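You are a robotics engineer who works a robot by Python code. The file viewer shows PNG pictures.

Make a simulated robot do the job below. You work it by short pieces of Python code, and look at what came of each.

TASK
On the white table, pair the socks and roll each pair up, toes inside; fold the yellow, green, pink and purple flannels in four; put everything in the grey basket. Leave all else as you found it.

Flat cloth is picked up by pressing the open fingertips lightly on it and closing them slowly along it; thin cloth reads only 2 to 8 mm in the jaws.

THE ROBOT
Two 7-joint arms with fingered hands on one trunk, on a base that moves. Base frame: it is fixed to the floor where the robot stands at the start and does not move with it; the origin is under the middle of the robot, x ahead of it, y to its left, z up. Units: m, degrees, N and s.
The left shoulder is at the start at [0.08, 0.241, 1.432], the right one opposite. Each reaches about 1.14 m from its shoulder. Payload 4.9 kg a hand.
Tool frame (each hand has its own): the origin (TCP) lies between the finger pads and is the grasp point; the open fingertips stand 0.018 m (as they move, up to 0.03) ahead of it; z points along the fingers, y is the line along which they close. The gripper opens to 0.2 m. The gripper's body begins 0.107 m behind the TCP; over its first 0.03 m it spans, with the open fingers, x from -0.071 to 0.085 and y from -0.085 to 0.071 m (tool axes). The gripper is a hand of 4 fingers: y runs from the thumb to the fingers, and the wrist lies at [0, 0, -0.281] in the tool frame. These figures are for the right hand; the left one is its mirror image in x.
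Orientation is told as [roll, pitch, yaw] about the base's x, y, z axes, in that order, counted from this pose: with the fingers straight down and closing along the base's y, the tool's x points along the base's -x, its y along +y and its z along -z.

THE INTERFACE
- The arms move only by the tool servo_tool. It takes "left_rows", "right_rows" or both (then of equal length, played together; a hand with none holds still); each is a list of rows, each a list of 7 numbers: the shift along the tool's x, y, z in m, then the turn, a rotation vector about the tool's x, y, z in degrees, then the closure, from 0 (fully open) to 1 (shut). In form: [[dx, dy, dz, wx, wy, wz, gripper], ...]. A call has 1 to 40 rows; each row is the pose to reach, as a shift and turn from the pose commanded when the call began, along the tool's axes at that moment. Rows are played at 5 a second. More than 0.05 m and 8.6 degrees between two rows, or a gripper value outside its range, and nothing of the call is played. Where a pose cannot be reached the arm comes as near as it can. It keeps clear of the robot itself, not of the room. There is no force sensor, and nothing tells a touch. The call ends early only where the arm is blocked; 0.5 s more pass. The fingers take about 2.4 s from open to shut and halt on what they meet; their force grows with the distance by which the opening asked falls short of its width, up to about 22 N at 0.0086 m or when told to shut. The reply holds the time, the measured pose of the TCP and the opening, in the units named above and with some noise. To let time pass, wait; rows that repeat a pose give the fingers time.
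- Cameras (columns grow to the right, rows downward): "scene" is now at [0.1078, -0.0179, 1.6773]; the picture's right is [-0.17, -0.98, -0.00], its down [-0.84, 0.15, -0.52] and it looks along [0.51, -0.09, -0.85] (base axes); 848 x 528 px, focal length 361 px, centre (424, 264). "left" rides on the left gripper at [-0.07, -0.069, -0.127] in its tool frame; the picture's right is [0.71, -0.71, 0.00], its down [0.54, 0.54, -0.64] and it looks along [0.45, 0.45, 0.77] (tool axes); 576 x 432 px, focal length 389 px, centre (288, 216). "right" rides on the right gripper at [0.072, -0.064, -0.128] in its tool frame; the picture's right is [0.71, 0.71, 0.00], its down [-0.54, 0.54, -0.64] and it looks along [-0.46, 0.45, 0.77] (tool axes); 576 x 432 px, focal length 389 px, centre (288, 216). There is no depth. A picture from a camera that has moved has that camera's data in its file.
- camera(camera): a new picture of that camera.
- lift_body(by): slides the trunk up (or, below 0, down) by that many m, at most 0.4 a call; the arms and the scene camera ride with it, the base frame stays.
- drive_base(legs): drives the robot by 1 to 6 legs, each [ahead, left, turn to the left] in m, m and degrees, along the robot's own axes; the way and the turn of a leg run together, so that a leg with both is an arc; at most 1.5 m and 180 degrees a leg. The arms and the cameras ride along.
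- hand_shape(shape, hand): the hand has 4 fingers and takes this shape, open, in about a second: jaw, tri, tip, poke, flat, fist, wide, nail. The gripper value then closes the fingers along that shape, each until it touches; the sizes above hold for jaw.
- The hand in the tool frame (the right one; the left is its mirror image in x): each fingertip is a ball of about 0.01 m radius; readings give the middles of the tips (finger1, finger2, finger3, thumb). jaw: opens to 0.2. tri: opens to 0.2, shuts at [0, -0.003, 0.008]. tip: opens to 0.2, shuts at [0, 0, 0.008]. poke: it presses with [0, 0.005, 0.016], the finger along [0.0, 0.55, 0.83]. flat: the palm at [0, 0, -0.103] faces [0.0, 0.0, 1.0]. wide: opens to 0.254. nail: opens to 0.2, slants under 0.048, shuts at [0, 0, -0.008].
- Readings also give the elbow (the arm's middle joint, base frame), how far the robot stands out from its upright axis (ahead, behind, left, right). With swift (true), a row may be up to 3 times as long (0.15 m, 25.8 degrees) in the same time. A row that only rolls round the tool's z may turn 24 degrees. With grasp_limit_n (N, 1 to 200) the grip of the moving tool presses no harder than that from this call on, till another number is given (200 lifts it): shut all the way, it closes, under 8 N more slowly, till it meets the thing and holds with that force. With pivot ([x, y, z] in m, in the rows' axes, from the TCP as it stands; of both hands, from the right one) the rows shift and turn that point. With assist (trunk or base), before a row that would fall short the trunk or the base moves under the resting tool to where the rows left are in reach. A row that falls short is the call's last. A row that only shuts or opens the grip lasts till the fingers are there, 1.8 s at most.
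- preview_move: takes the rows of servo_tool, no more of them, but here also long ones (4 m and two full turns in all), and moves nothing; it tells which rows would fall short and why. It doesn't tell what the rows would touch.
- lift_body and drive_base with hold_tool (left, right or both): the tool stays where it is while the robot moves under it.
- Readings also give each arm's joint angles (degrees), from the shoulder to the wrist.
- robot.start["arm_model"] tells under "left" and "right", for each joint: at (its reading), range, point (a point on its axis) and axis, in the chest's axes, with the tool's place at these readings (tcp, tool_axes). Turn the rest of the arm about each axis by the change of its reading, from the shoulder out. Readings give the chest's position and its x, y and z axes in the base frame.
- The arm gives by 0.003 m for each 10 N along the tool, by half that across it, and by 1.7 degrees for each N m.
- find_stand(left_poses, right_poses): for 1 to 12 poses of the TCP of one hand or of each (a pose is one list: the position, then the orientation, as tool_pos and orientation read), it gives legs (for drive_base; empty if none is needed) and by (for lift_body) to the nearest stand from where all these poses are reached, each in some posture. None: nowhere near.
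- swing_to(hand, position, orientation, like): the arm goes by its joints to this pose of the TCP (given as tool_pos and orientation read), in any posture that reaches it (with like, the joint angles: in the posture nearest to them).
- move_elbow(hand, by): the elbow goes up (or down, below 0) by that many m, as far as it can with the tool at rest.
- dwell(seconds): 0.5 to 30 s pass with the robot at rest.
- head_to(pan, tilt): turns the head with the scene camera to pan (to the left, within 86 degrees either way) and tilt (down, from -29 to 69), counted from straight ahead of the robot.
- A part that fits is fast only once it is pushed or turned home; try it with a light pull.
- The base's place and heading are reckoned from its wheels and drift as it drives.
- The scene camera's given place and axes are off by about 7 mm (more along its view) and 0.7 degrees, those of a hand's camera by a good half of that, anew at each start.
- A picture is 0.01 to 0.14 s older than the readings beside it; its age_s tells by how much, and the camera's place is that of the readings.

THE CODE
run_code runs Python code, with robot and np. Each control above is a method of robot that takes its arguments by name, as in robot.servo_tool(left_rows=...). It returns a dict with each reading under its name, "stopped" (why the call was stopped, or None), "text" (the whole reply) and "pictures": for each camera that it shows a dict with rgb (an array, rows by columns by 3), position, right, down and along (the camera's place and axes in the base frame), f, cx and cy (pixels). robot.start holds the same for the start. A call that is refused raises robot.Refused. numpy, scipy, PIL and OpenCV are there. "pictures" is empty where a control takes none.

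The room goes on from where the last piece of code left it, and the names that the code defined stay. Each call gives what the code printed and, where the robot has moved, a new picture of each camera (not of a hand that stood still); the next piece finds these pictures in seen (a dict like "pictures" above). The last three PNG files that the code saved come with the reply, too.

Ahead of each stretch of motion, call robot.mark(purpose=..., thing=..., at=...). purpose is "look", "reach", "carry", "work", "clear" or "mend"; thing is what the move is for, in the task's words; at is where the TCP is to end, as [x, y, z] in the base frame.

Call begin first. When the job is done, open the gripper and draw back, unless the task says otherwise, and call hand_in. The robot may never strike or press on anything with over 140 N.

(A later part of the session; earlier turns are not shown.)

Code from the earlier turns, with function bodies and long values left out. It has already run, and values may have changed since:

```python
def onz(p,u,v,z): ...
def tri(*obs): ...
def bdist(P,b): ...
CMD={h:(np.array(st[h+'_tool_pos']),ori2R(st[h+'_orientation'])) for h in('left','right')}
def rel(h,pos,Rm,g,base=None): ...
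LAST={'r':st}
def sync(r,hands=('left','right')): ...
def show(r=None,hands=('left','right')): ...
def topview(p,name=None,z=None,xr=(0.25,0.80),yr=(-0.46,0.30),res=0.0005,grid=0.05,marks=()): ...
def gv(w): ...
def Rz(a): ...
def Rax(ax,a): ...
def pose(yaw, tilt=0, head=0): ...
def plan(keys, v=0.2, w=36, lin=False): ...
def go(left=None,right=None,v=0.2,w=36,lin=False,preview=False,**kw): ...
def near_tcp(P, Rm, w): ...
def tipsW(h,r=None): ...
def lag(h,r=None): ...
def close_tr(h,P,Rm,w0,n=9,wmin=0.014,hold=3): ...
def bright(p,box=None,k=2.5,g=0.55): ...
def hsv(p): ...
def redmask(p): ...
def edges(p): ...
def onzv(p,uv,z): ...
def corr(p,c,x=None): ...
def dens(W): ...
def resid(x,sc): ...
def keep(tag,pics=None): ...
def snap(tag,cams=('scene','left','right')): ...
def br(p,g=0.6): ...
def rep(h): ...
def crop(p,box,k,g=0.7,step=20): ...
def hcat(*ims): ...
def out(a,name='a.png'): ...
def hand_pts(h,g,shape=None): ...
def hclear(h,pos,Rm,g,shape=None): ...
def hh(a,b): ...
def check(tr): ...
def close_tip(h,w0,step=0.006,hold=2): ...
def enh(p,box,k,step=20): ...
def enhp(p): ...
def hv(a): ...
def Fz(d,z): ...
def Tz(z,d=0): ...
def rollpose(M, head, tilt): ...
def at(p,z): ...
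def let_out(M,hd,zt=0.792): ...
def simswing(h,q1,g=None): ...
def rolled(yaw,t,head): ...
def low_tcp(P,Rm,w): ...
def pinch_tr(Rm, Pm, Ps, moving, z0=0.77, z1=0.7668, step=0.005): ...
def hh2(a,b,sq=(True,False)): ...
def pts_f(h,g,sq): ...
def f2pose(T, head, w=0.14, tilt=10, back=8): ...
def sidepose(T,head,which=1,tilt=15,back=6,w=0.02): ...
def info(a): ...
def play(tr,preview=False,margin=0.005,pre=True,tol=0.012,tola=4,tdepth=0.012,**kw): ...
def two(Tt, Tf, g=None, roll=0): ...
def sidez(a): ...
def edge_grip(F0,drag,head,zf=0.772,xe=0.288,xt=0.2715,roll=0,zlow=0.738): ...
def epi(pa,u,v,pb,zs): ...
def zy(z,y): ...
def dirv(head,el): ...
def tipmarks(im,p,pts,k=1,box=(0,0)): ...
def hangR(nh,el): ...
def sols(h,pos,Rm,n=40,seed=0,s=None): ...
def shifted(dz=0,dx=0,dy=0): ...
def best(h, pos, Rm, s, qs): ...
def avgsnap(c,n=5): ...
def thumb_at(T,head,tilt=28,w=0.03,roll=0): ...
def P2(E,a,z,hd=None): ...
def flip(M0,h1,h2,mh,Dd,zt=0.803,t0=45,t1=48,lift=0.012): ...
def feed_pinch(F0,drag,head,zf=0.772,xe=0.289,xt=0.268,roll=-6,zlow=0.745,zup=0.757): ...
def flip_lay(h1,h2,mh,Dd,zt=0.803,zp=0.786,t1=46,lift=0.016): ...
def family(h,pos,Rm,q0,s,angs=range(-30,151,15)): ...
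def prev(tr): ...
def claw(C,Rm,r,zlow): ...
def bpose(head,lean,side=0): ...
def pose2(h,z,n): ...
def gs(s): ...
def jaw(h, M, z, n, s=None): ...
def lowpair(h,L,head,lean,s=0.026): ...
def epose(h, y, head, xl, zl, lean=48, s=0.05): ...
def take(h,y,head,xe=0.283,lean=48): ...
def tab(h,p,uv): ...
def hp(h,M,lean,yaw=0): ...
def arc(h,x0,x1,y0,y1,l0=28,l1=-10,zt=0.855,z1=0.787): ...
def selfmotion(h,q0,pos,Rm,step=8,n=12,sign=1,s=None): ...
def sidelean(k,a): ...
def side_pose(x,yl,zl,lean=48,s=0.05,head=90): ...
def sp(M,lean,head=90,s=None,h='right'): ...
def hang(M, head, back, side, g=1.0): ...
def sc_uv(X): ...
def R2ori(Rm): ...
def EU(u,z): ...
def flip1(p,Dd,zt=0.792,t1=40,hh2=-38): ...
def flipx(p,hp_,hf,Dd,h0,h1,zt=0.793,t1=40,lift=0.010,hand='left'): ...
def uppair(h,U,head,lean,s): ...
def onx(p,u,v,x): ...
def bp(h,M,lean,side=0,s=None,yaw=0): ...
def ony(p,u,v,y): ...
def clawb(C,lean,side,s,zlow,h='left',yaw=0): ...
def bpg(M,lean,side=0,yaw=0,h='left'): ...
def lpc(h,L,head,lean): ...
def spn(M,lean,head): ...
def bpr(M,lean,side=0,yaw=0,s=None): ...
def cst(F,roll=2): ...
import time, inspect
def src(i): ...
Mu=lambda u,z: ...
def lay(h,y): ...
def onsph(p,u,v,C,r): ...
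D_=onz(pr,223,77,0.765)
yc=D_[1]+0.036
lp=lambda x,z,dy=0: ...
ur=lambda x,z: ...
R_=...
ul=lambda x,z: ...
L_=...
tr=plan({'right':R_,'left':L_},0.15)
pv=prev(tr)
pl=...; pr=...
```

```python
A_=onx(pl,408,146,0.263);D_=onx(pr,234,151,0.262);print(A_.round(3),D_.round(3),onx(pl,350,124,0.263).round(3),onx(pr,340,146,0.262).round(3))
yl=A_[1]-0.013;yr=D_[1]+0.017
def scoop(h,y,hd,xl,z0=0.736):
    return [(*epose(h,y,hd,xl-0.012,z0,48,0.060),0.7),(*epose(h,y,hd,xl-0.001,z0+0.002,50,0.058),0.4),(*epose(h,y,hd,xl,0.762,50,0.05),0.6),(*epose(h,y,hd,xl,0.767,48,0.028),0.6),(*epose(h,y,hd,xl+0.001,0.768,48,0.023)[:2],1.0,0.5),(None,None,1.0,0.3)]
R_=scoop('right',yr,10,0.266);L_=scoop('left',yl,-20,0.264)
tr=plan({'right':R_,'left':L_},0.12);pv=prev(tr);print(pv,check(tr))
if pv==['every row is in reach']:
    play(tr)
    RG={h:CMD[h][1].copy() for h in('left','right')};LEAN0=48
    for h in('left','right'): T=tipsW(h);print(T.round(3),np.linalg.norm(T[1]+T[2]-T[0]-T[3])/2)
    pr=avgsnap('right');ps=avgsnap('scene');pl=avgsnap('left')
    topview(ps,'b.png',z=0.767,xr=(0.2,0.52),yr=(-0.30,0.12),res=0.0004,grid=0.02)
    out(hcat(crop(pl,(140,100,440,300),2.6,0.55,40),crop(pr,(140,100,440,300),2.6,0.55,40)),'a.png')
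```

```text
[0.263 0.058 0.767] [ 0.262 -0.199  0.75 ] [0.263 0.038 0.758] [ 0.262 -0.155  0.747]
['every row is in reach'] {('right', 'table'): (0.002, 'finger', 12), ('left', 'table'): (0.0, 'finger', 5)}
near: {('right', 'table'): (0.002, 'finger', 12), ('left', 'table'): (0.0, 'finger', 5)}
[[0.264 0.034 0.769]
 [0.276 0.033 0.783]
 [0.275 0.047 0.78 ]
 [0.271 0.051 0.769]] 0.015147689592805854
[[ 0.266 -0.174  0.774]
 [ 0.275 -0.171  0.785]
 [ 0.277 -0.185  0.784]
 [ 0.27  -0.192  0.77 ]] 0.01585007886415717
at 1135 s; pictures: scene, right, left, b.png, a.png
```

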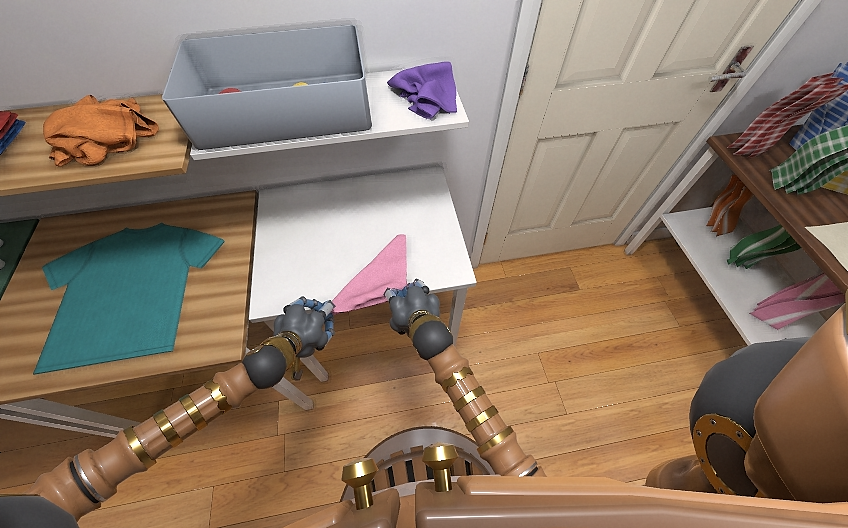

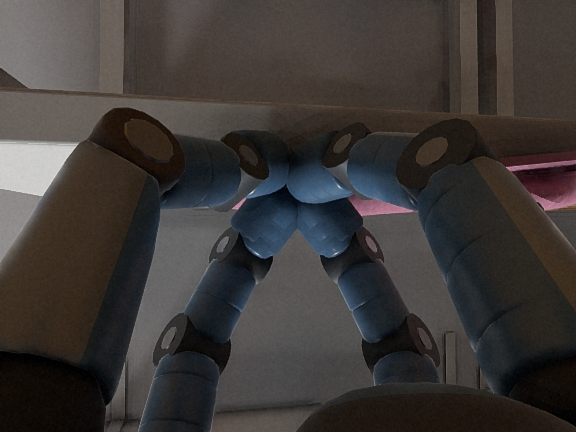

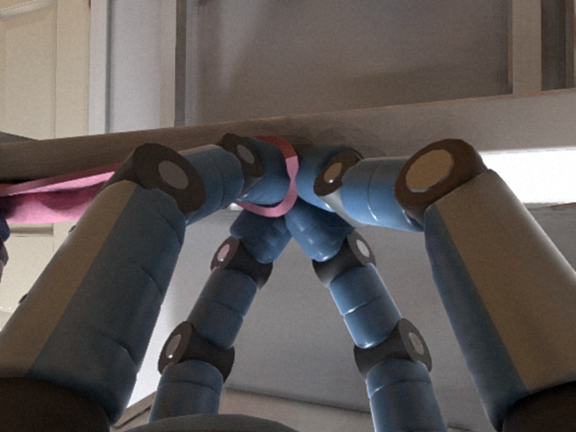

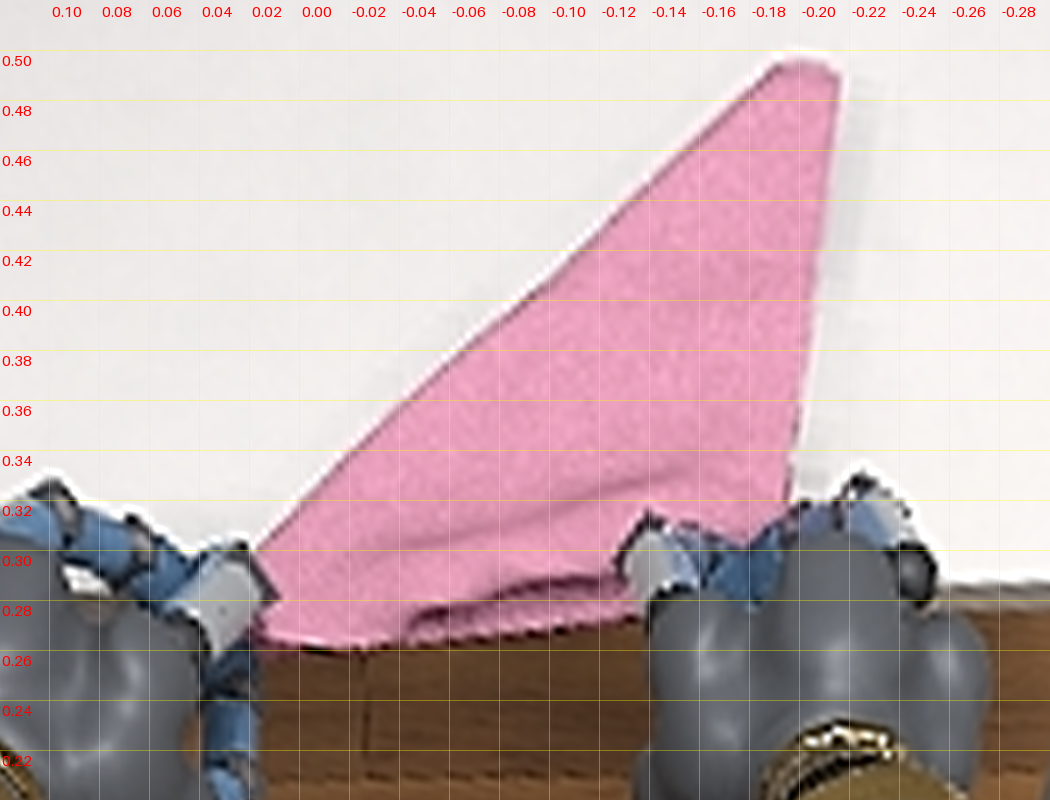

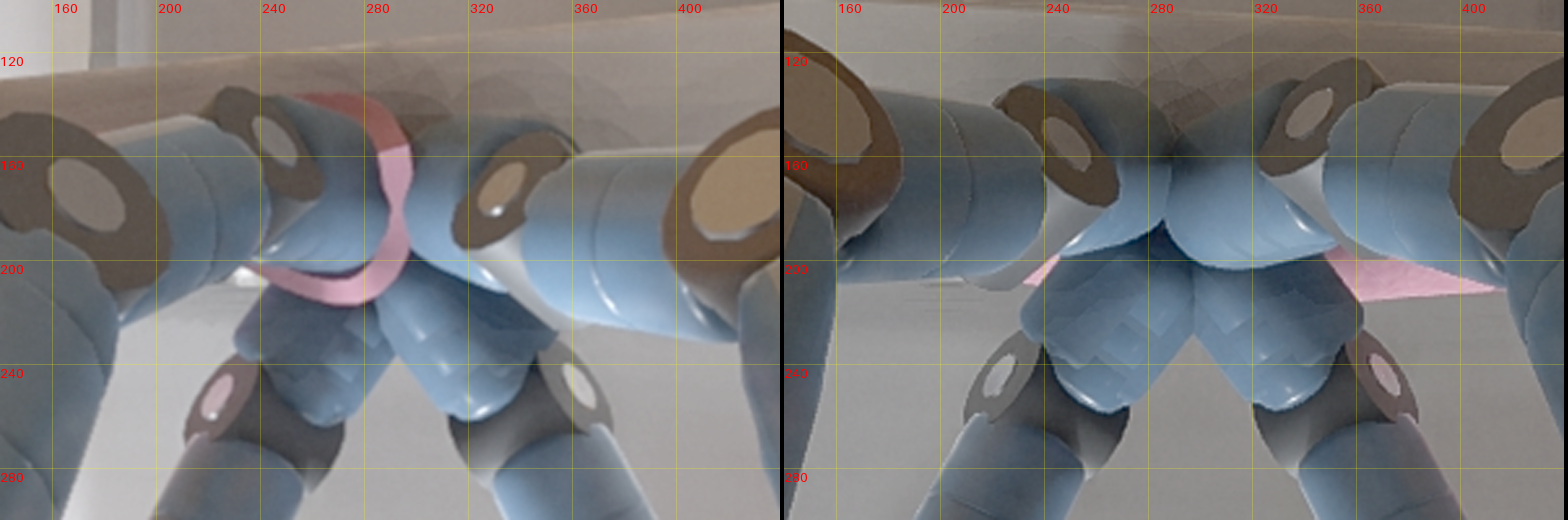

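```python
L_=[hp('left',[0.274,0.042,0.80],46),hp('left',[0.30,0.0,0.93],42,8),hp('left',[0.34,-0.06,1.08],36,16),(*hp('left',[0.35,-0.07,1.15],34,20),1.0)]
R_=[lowpair('right',[0.25,-0.20,0.785],10,46,0.04),bp('right',[0.26,-0.26,0.84],34,-15,s=0.06),bp('right',[0.30,-0.29,0.92],18,-40,s=0.06),bp('right',[0.32,-0.28,0.96],10,-52,s=0.06)]
robot.mark(purpose='mend',thing='pink flannel',at=[0.35,-0.07,1.15])
tr=plan({'right':R_,'left':L_},0.15);pv=prev(tr);print(pv,check(tr))
if pv==['every row is in reach']:
    play(tr);robot.dwell(seconds=1.0)
    T=tipsW('left');print(T.round(3),np.linalg.norm(T[1]+T[2]-T[0]-T[3])/2);print(LAST['r']['right_joint angles'])
    pr=avgsnap('right',2);ps=avgsnap('scene',2);pl=avgsnap('left',2)
    out(crop(ps,(320,110,480,290),5,0.7,20),'b.png');out(crop(pr,(0,0,576,432),1.8,0.55,40),'a.png')
```

```text
['every row is in reach'] {('right', 'table'): (0.01, 'finger', 0), ('left', 'table'): (0.004, 'finger', 0)}
near: {('right', 'table'): (0.01, 'finger', 0), ('left', 'table'): (0.004, 'finger', 0)}
[[ 0.346 -0.08   1.142]
 [ 0.36  -0.076  1.153]
 [ 0.352 -0.064  1.152]
 [ 0.345 -0.062  1.141]] 0.015259423318068094
[12.3, 9.3, 0.6, 105.7, 56.6, -108.5, -40.1]
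at 1142 s; pictures: scene, right, left, b.png, a.png
```

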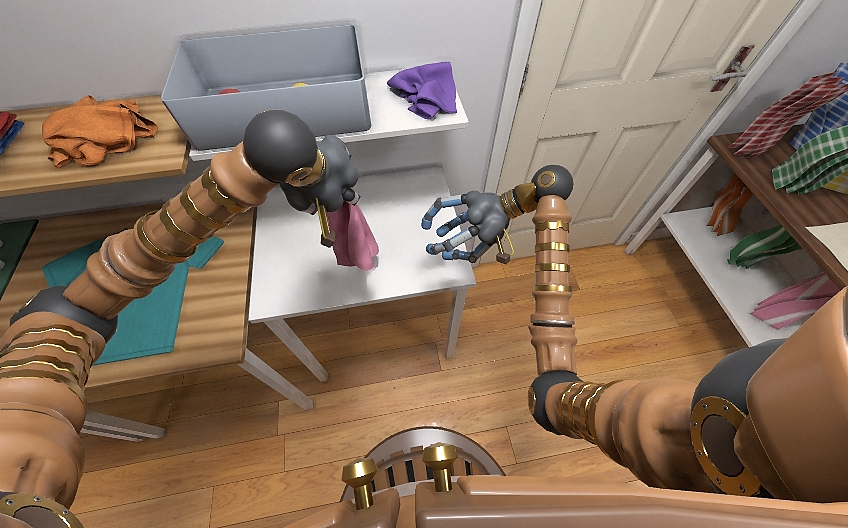

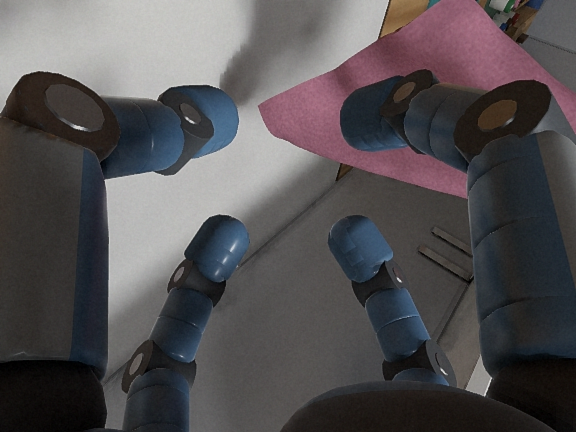

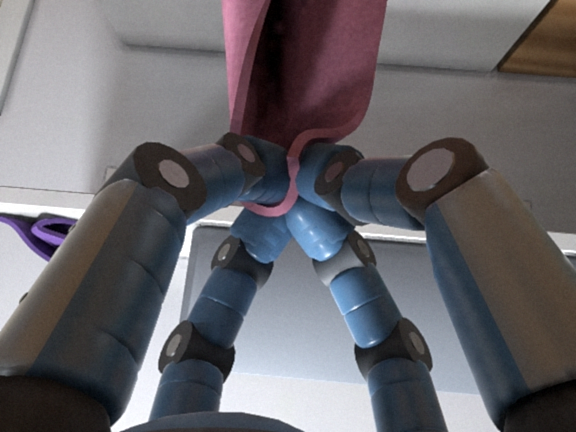

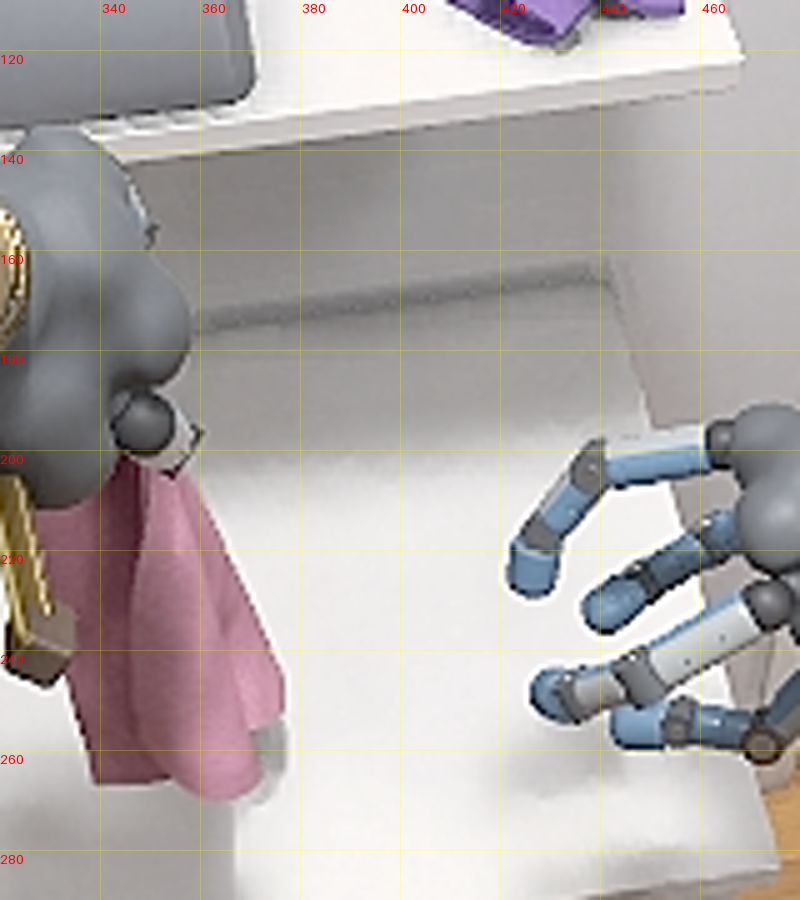

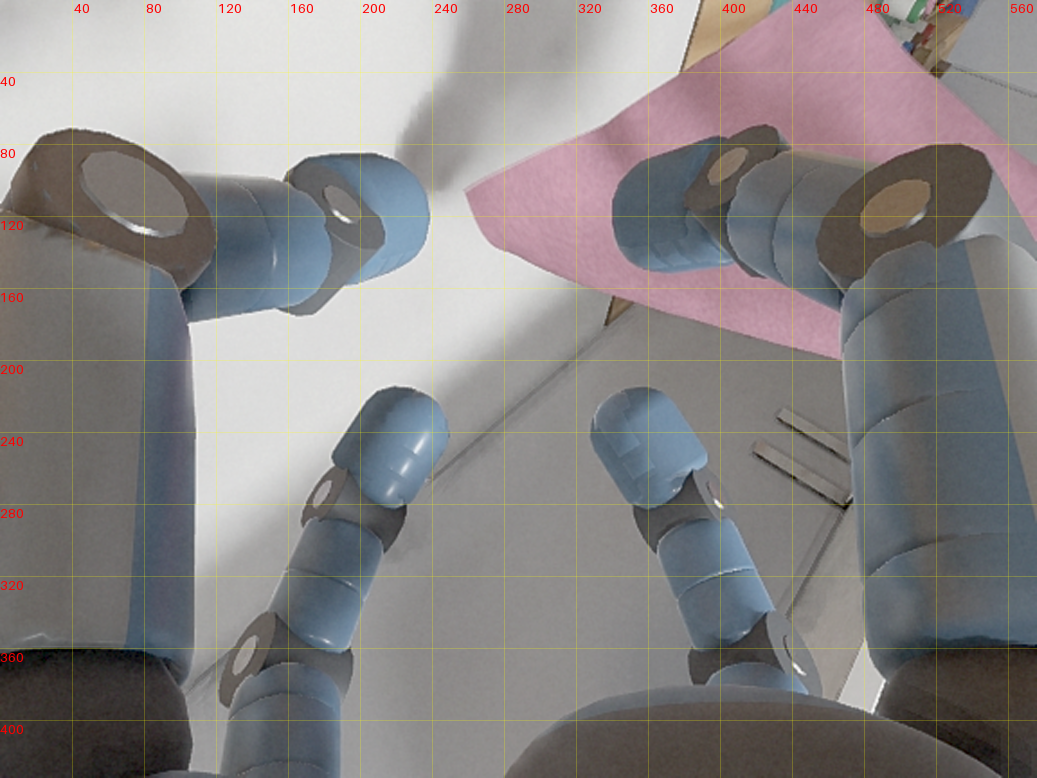

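```python
ps=avgsnap('scene',4);M=tipsW('left').mean(0);print(M,LAST['r']['left_joint angles'])
for uv,r_ in[((339,266),0.25),((350,262),0.25),((362,270),0.27),((377,250),0.33)]: print(uv,(onsph(ps,*uv,M,r_)-M).round(3))
print([ (j['range'],j['at']) for j in robot.start['arm_model']['left']['joints']] if 'joints' in robot.start['arm_model']['left'] else list(robot.start['arm_model']['left']))
for yw in(90,110,130,150):
    tr=plan({'left':[bp('left',[0.35,-0.07,1.15],20,10,yaw=yw/2),bp('left',[0.35,-0.07,1.15],12,15,yaw=yw)]},0.1);print(yw,prev(tr))
out(crop(ps,(320,190,390,280),11,0.7,10),'b.png')
```

```text
[ 0.3506 -0.0704  1.1466] [41.4, 56.3, -79.4, 133.3, 33.8, -106.6, 25.5]
(339, 266) [-0.025  0.04  -0.246]
(350, 262) [-0.015  0.013 -0.249]
(362, 270) [-0.032 -0.014 -0.268]
(377, 250) [ 0.059 -0.056 -0.32 ]
['at', 'range', 'point', 'axis', 'slides', 'tcp', 'tool_axes']
90 ['every row is in reach']
110 ['every row is in reach']
130 ['every row is in reach']
150 ['every row is in reach']
at 1145 s; pictures: scene, b.png
```

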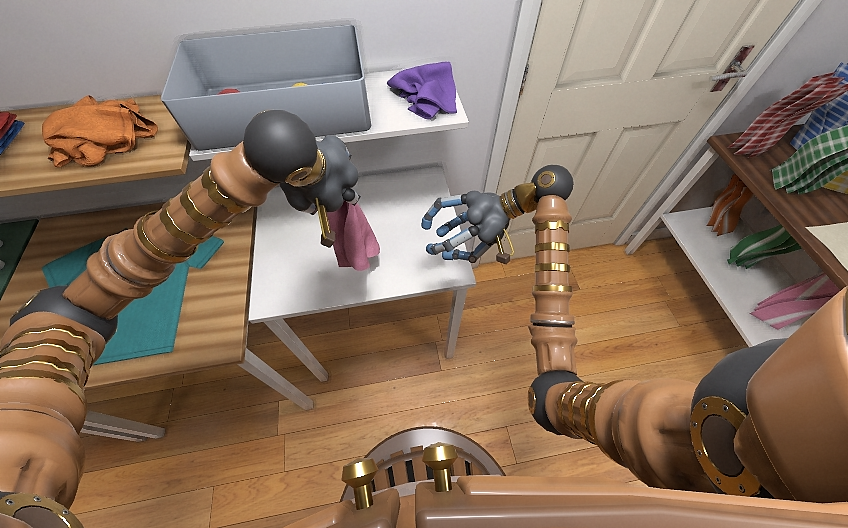

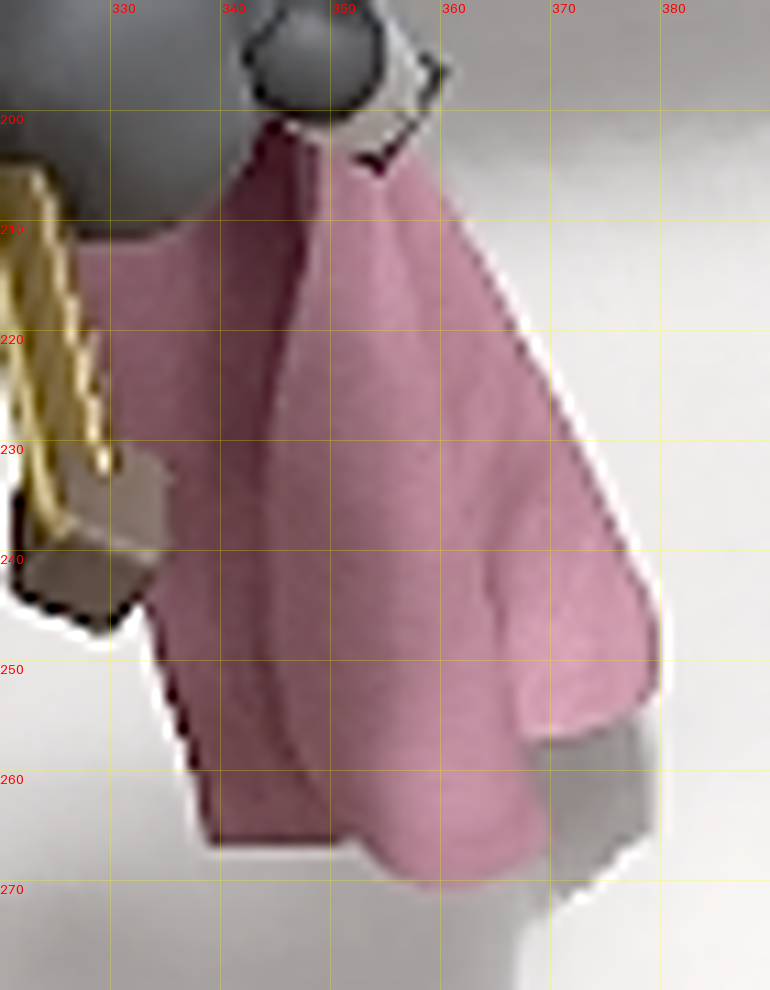

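```python
L_=[(*bp('left',[0.36,-0.08,1.16],20,14,yaw=60),1.6),(*bp('left',[0.37,-0.09,1.17],10,22,yaw=120),1.8)]
R_=[bp('right',[0.33,-0.27,0.96],6,-52,s=0.055),bp('right',[0.345,-0.25,0.96],2,-55,s=0.055)]
tr=plan({'right':R_,'left':L_},0.15);pv=prev(tr);print(pv,check(tr))
if pv==['every row is in reach']:
    play(tr);robot.dwell(seconds=1.0)
    T=tipsW('left');M=T.mean(0);print(M.round(3),np.linalg.norm(T[1]+T[2]-T[0]-T[3])/2)
    pr=avgsnap('right',2);ps=avgsnap('scene',2);pl=avgsnap('left',2)
    out(crop(ps,(320,130,460,280),6,0.7,10),'b.png');out(crop(pr,(0,0,576,432),1.8,0.55,40),'a.png')
```

```text
['every row is in reach'] {}
[ 0.371 -0.088  1.17 ] 0.01606798058251256
at 1151 s; pictures: scene, right, left, b.png, a.png
```

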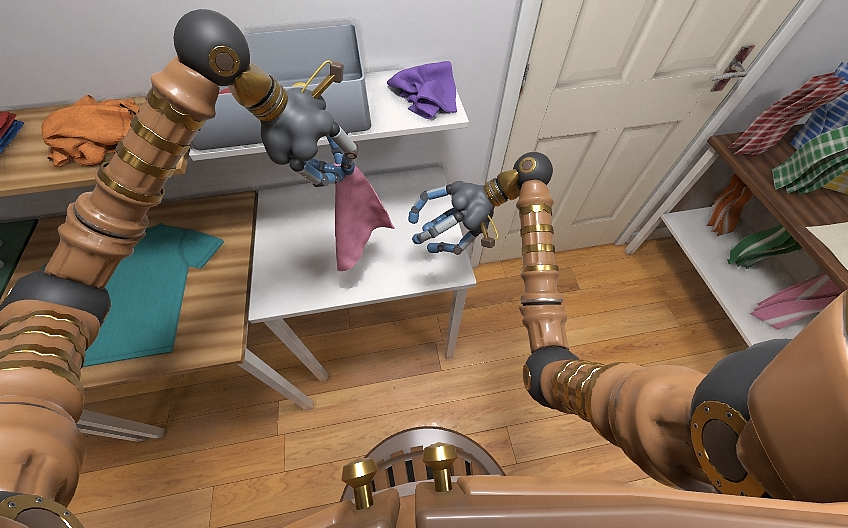

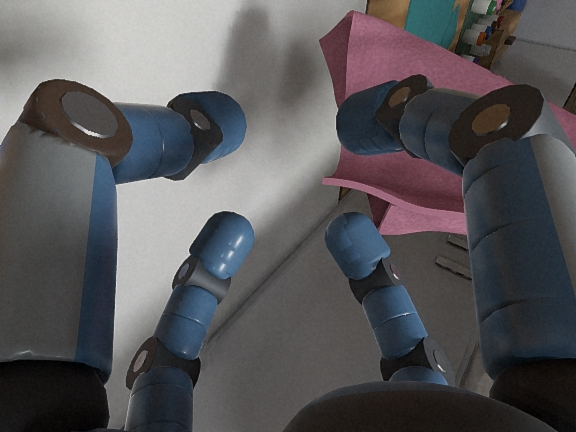

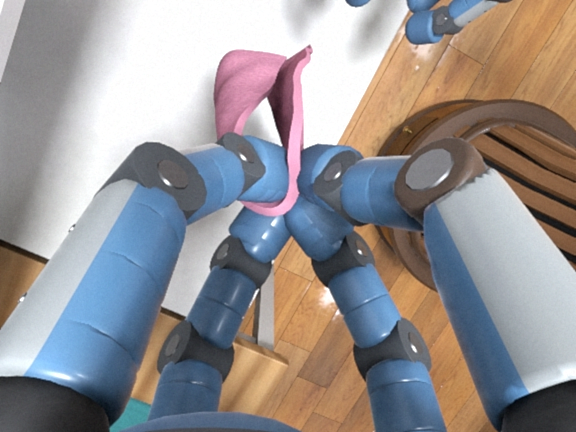

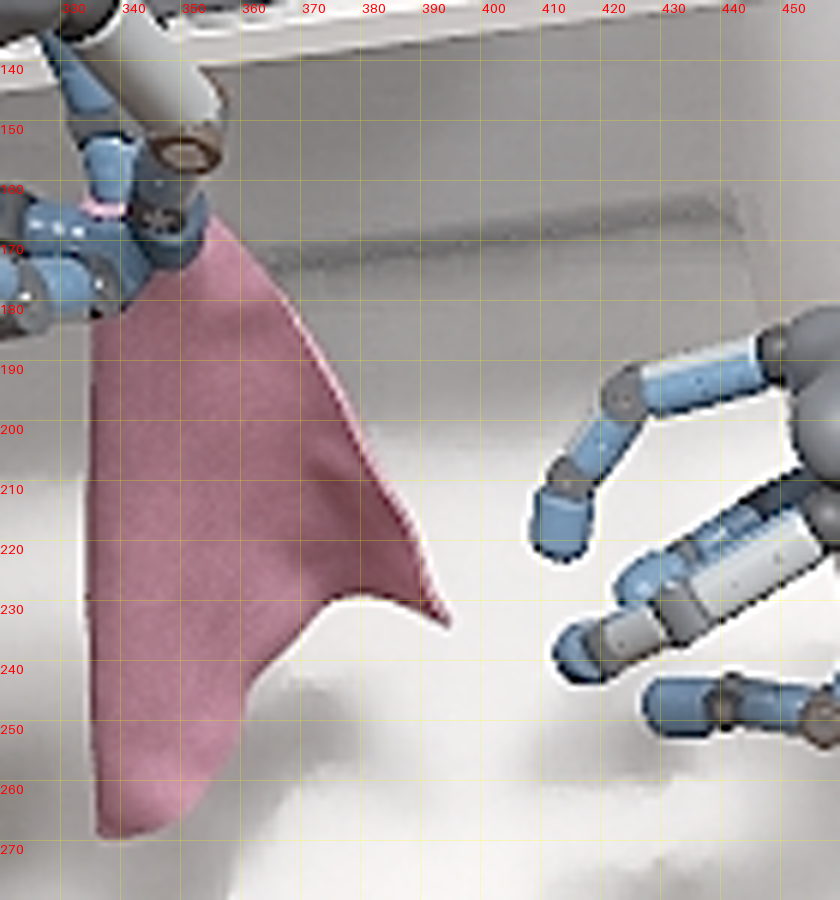

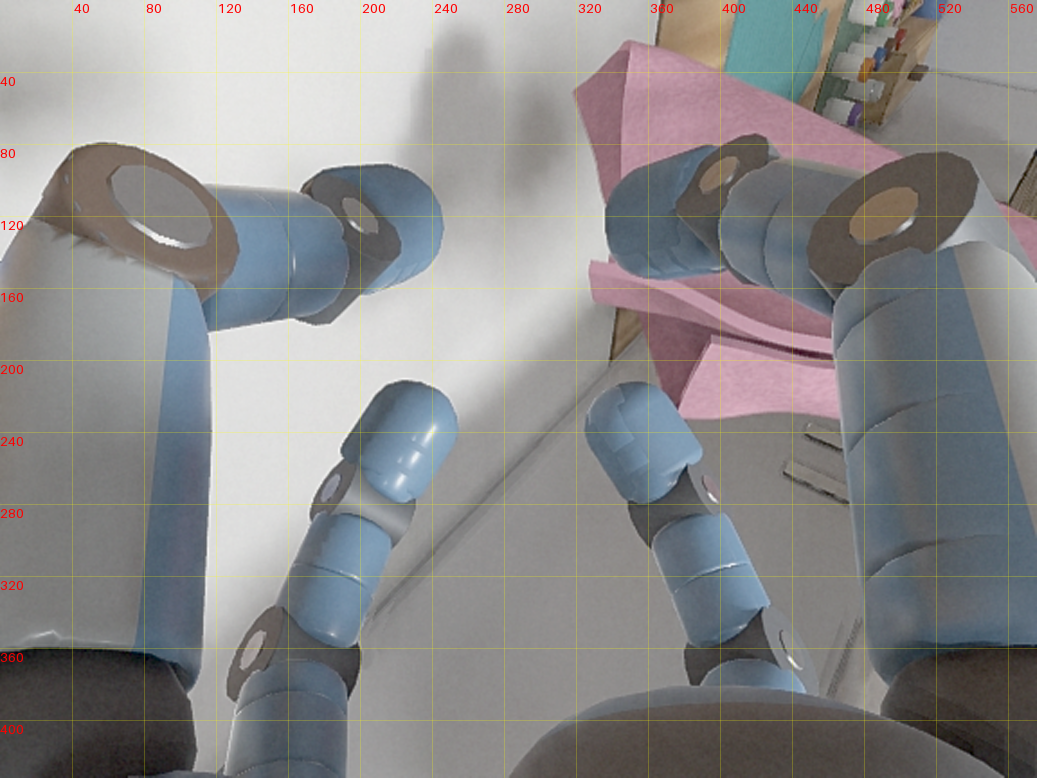

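```python
time.sleep(2.5)
def pinkmask(p):
    a=p['rgb'].astype(float);return (a[...,0]>a[...,1]*1.35)&(a[...,2]>a[...,1]*1.08)&(a[...,0]>60)
res=[]
for i in range(5):
    ps=avgsnap('scene',1);pr=avgsnap('right',1)
    m=pinkmask(ps)[205:245,375:410];vv,uu=np.nonzero(m);j=np.argmax(uu+0.6*vv);a=(uu[j]+375.8,vv[j]+205.8)
    m=pinkmask(pr)[158:210,290:345];vv,uu=np.nonzero(m);j=np.argmin(uu);b=(uu[j]+290,vv[j]+158.5)
    X,e=tri((ps,*a),(pr,*b));res.append(X);print(a,b,X.round(3),e)
pl=avgsnap('left',1)
out(hcat(crop(ps,(350,170,440,260),7,0.7,10),crop(pr,(300,130,480,250),5,0.55,20)),'a.png')
```

```text
(np.float64(392.8), np.float64(223.8)) (np.int64(322), np.float64(191.5)) [ 0.402 -0.178  0.939] [0.0033, 0.0033]
(np.float64(392.8), np.float64(223.8)) (np.int64(322), np.float64(191.5)) [ 0.402 -0.178  0.939] [0.0033, 0.0033]
(np.float64(392.8), np.float64(223.8)) (np.int64(322), np.float64(191.5)) [ 0.402 -0.178  0.939] [0.0033, 0.0033]
(np.float64(392.8), np.float64(223.8)) (np.int64(322), np.float64(191.5)) [ 0.402 -0.178  0.939] [0.0033, 0.0033]
(np.float64(392.8), np.float64(223.8)) (np.int64(322), np.float64(191.5)) [ 0.402 -0.178  0.939] [0.0033, 0.0033]
at 1154 s; pictures: a.png
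```

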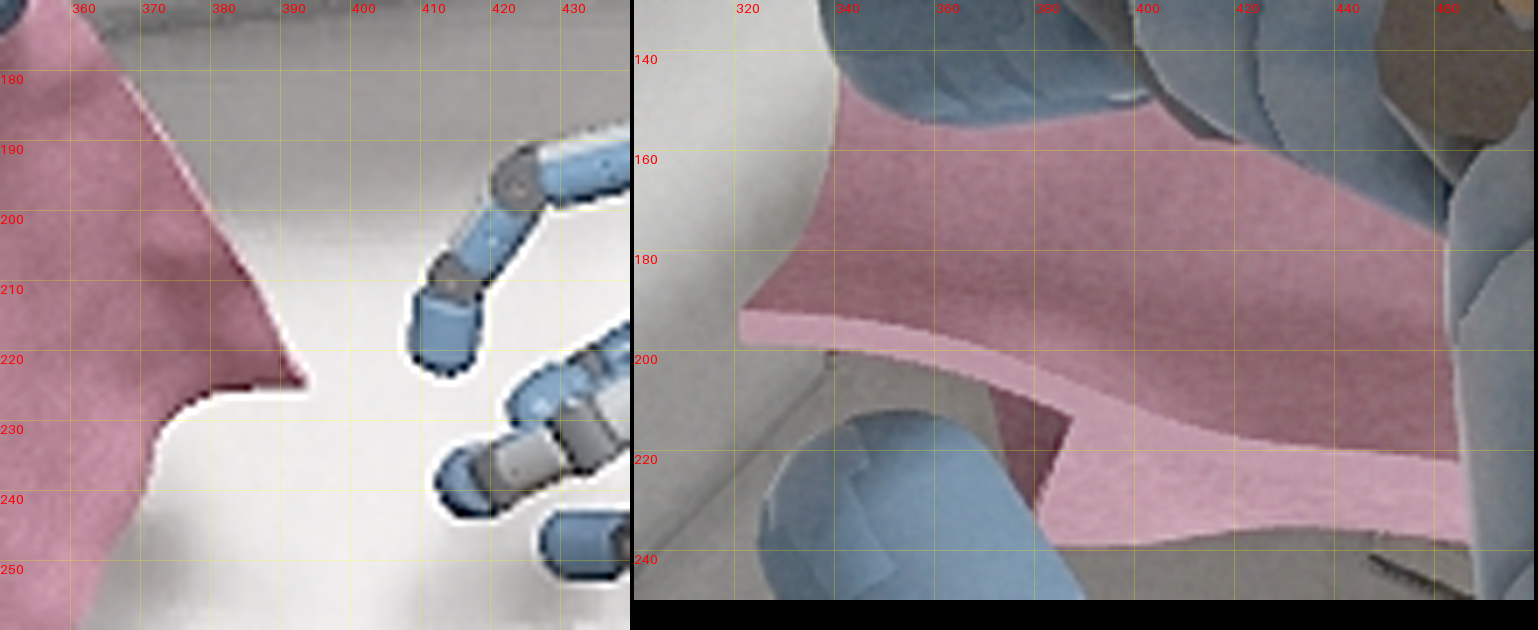

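```python
Mc=np.array([0.390,-0.160,0.947])
R_=[(*bp('right',Mc+[0,-0.06,0.03],0,-58,s=0.08),0.9),(*bp('right',Mc,0,-60,s=0.08),0.9)]
robot.mark(purpose='reach',thing='pink flannel',at=[float(x) for x in Mc])
tr=plan({'right':R_+[(*bp('right',Mc,0,-60),1.2),(None,None,1.0,0.4)]},0.12);pv=prev(tr);print(pv,check(tr))
if pv==['every row is in reach']:
    play(tr)
    T=tipsW('right');print(T.round(3),np.linalg.norm(T[1]+T[2]-T[0]-T[3])/2)
    pr=avgsnap('right',2);ps=avgsnap('scene',2);pl=avgsnap('left',2)
    out(crop(ps,(320,130,460,280),6,0.7,10),'b.png');out(crop(pr,(100,40,500,340),2.5,0.55,40),'a.png')
```

```text
['every row is in reach'] {}
[[ 0.38  -0.156  0.952]
 [ 0.399 -0.155  0.952]
 [ 0.4   -0.161  0.94 ]
 [ 0.381 -0.163  0.94 ]] 0.01885510540941101
at 1161 s; pictures: scene, right, b.png, a.png
```

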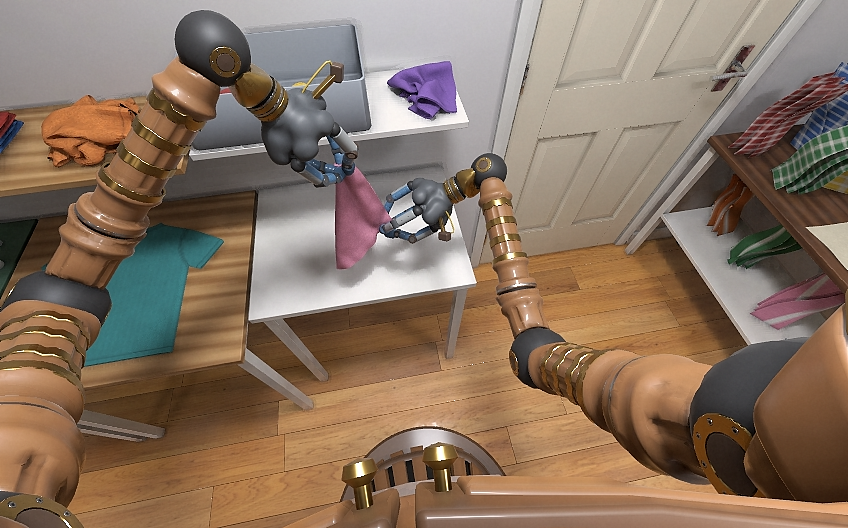

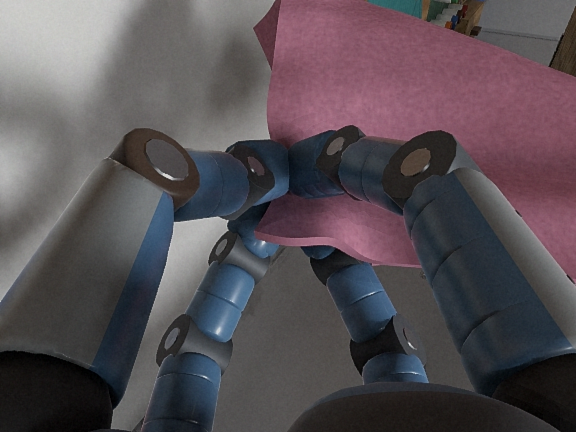

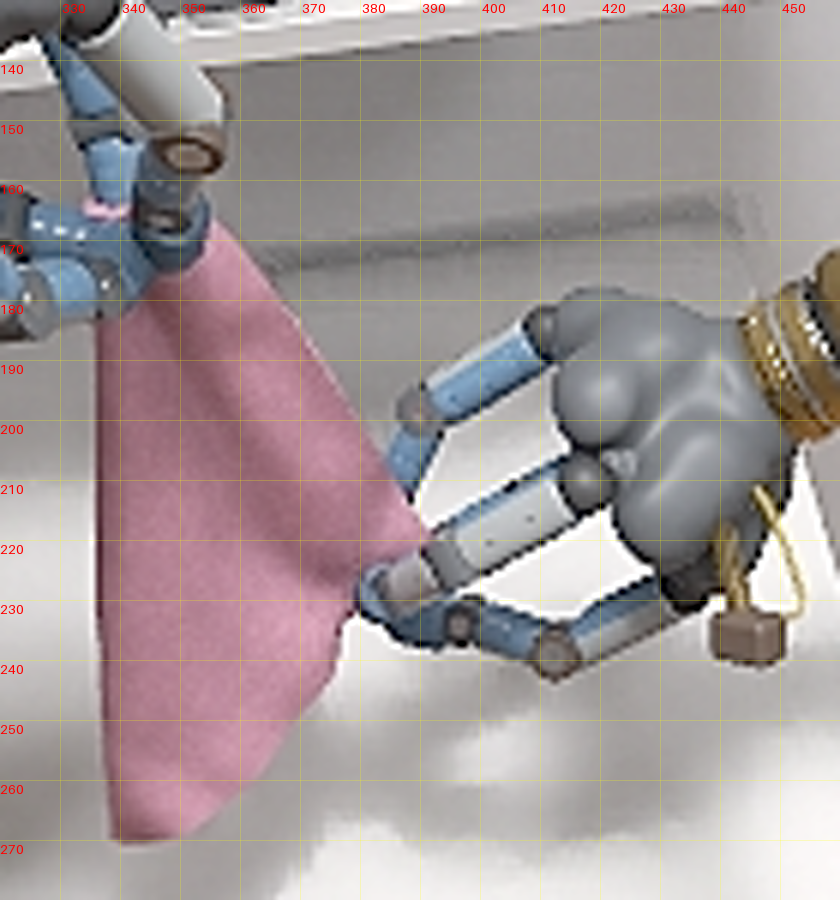

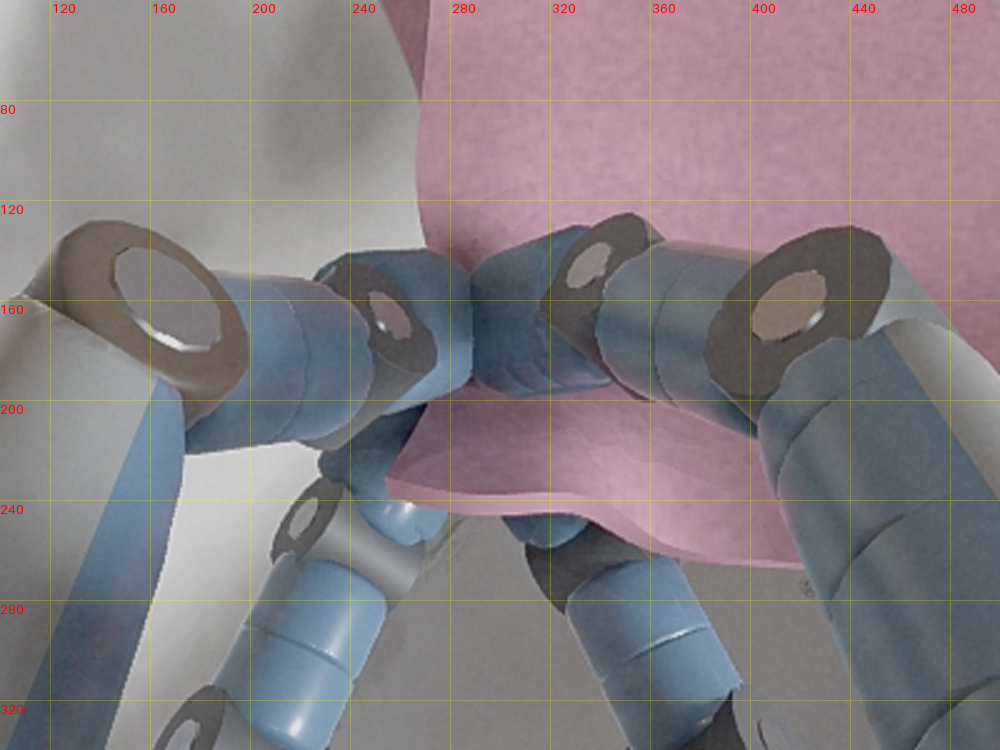

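```python
L_=[bp('left',[0.39,-0.12,1.135],10,20,yaw=112),bp('left',[0.41,-0.172,1.09],10,18,yaw=105)]
R_=[bp('right',[0.40,-0.284,0.972],16,-36),bp('right',[0.42,-0.402,1.065],34,-10)]
robot.mark(purpose='work',thing='pink flannel',at=[0.42,-0.402,1.065])
tr=plan({'right':R_,'left':L_},0.12);pv=prev(tr);print(pv,check(tr))
if pv==['every row is in reach']:
    play(tr);print(LAST['r']['right_joint angles'],LAST['r']['left_joint angles'])
    for h in('left','right'): T=tipsW(h);print(T.mean(0).round(3),np.linalg.norm(T[1]+T[2]-T[0]-T[3])/2)
    pr=avgsnap('right',2);ps=avgsnap('scene',2);pl=avgsnap('left',2)
    out(crop(ps,(350,120,520,280),6,0.7,20),'b.png')
```

```text
['every row is in reach'] {}
[14.1, 16.8, -7.7, 122.6, 16.4, -105.4, -45.0] [29.1, 58.9, -70.6, 104.0, 61.3, -92.9, 121.8]
[ 0.411 -0.173  1.091] 0.016098602423813037
[ 0.42  -0.402  1.065] 0.018279018026141344
at 1165 s; pictures: scene, right, left, b.png
```

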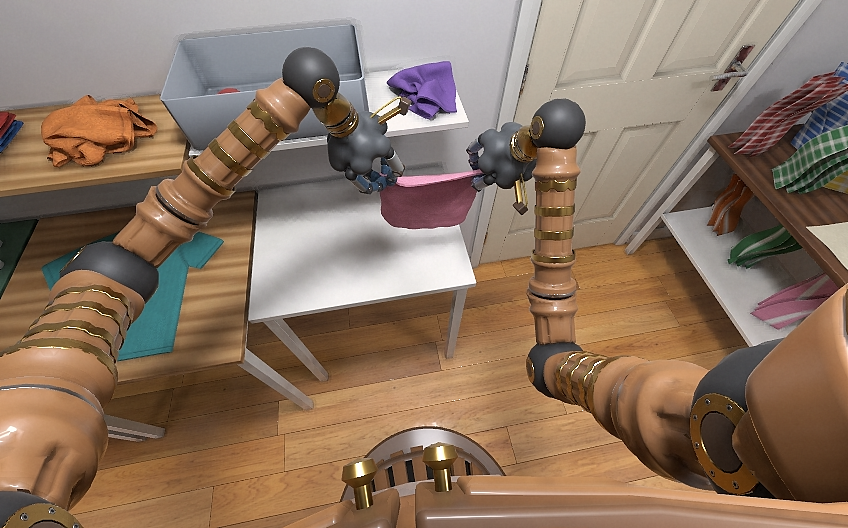

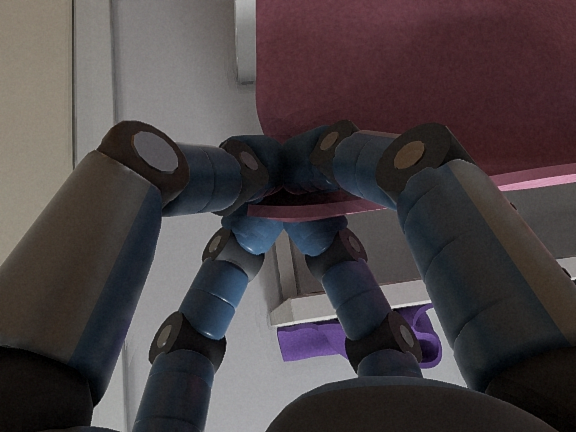

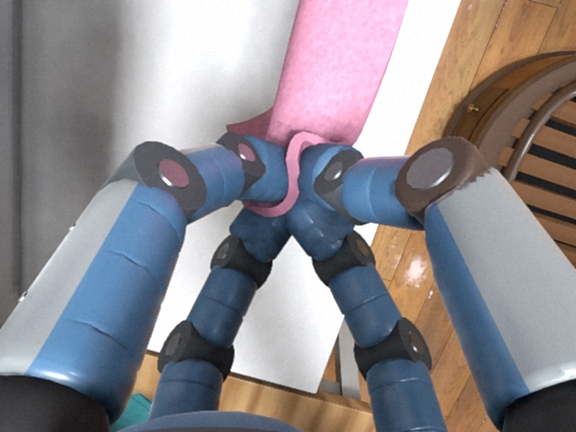

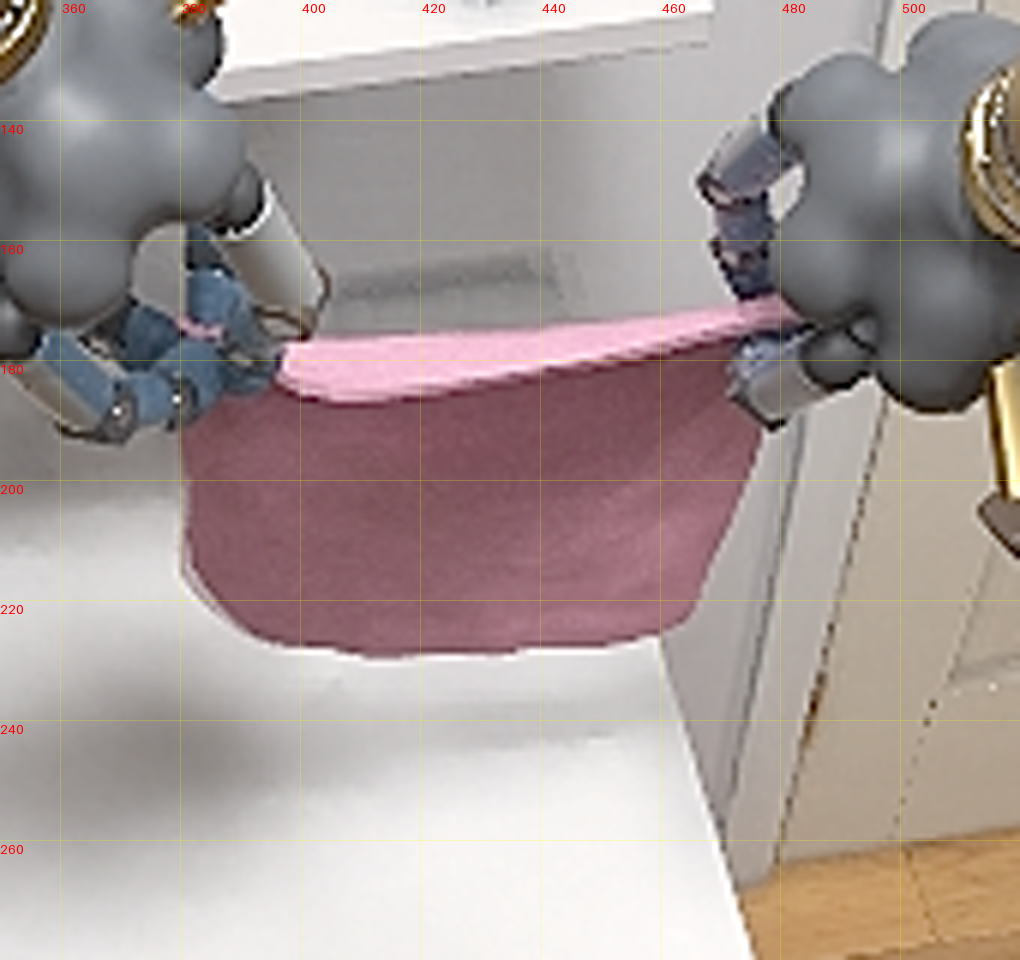

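```python
yR=-0.400;yL=-0.166
L_=[bp('left',[0.415,yL,1.02],12,18,yaw=100),bp('left',[0.345,yL,0.94],14,18,yaw=95),bp('left',[0.262,yL,0.855],18,18,yaw=90),bp('left',[0.205,yL,0.805],22,18,yaw=85)]
R_=[bp('right',[0.43,yR,1.0],34,-10),bp('right',[0.365,yR,0.925],33,-10),bp('right',[0.285,yR,0.847],32,-10),bp('right',[0.228,yR,0.80],30,-10)]
tr=plan({'right':R_,'left':L_},0.12);pv=prev(tr);print(pv,check(tr))
if pv==['every row is in reach']:
    play(tr);print(LAST['r']['right_joint angles'],LAST['r']['left_joint angles'])
    for h in('left','right'): T=tipsW(h);print(T.mean(0).round(3),np.linalg.norm(T[1]+T[2]-T[0]-T[3])/2)
    pr=avgsnap('right');ps=avgsnap('scene');pl=avgsnap('left')
    topview(ps,'b.png',z=0.765,xr=(0.17,0.50),yr=(-0.47,-0.10),res=0.0004,grid=0.02)
```

```text
['every row is in reach'] {}
[16.7, -20.2, -4.1, 122.1, 15.5, -75.2, -61.1] [60.6, 40.7, -124.5, 118.3, 16.9, -67.6, 112.1]
[ 0.205 -0.168  0.806] 0.015476756766196193
[ 0.227 -0.399  0.799] 0.018279018026141354
at 1171 s; pictures: scene, right, left, b.png
```

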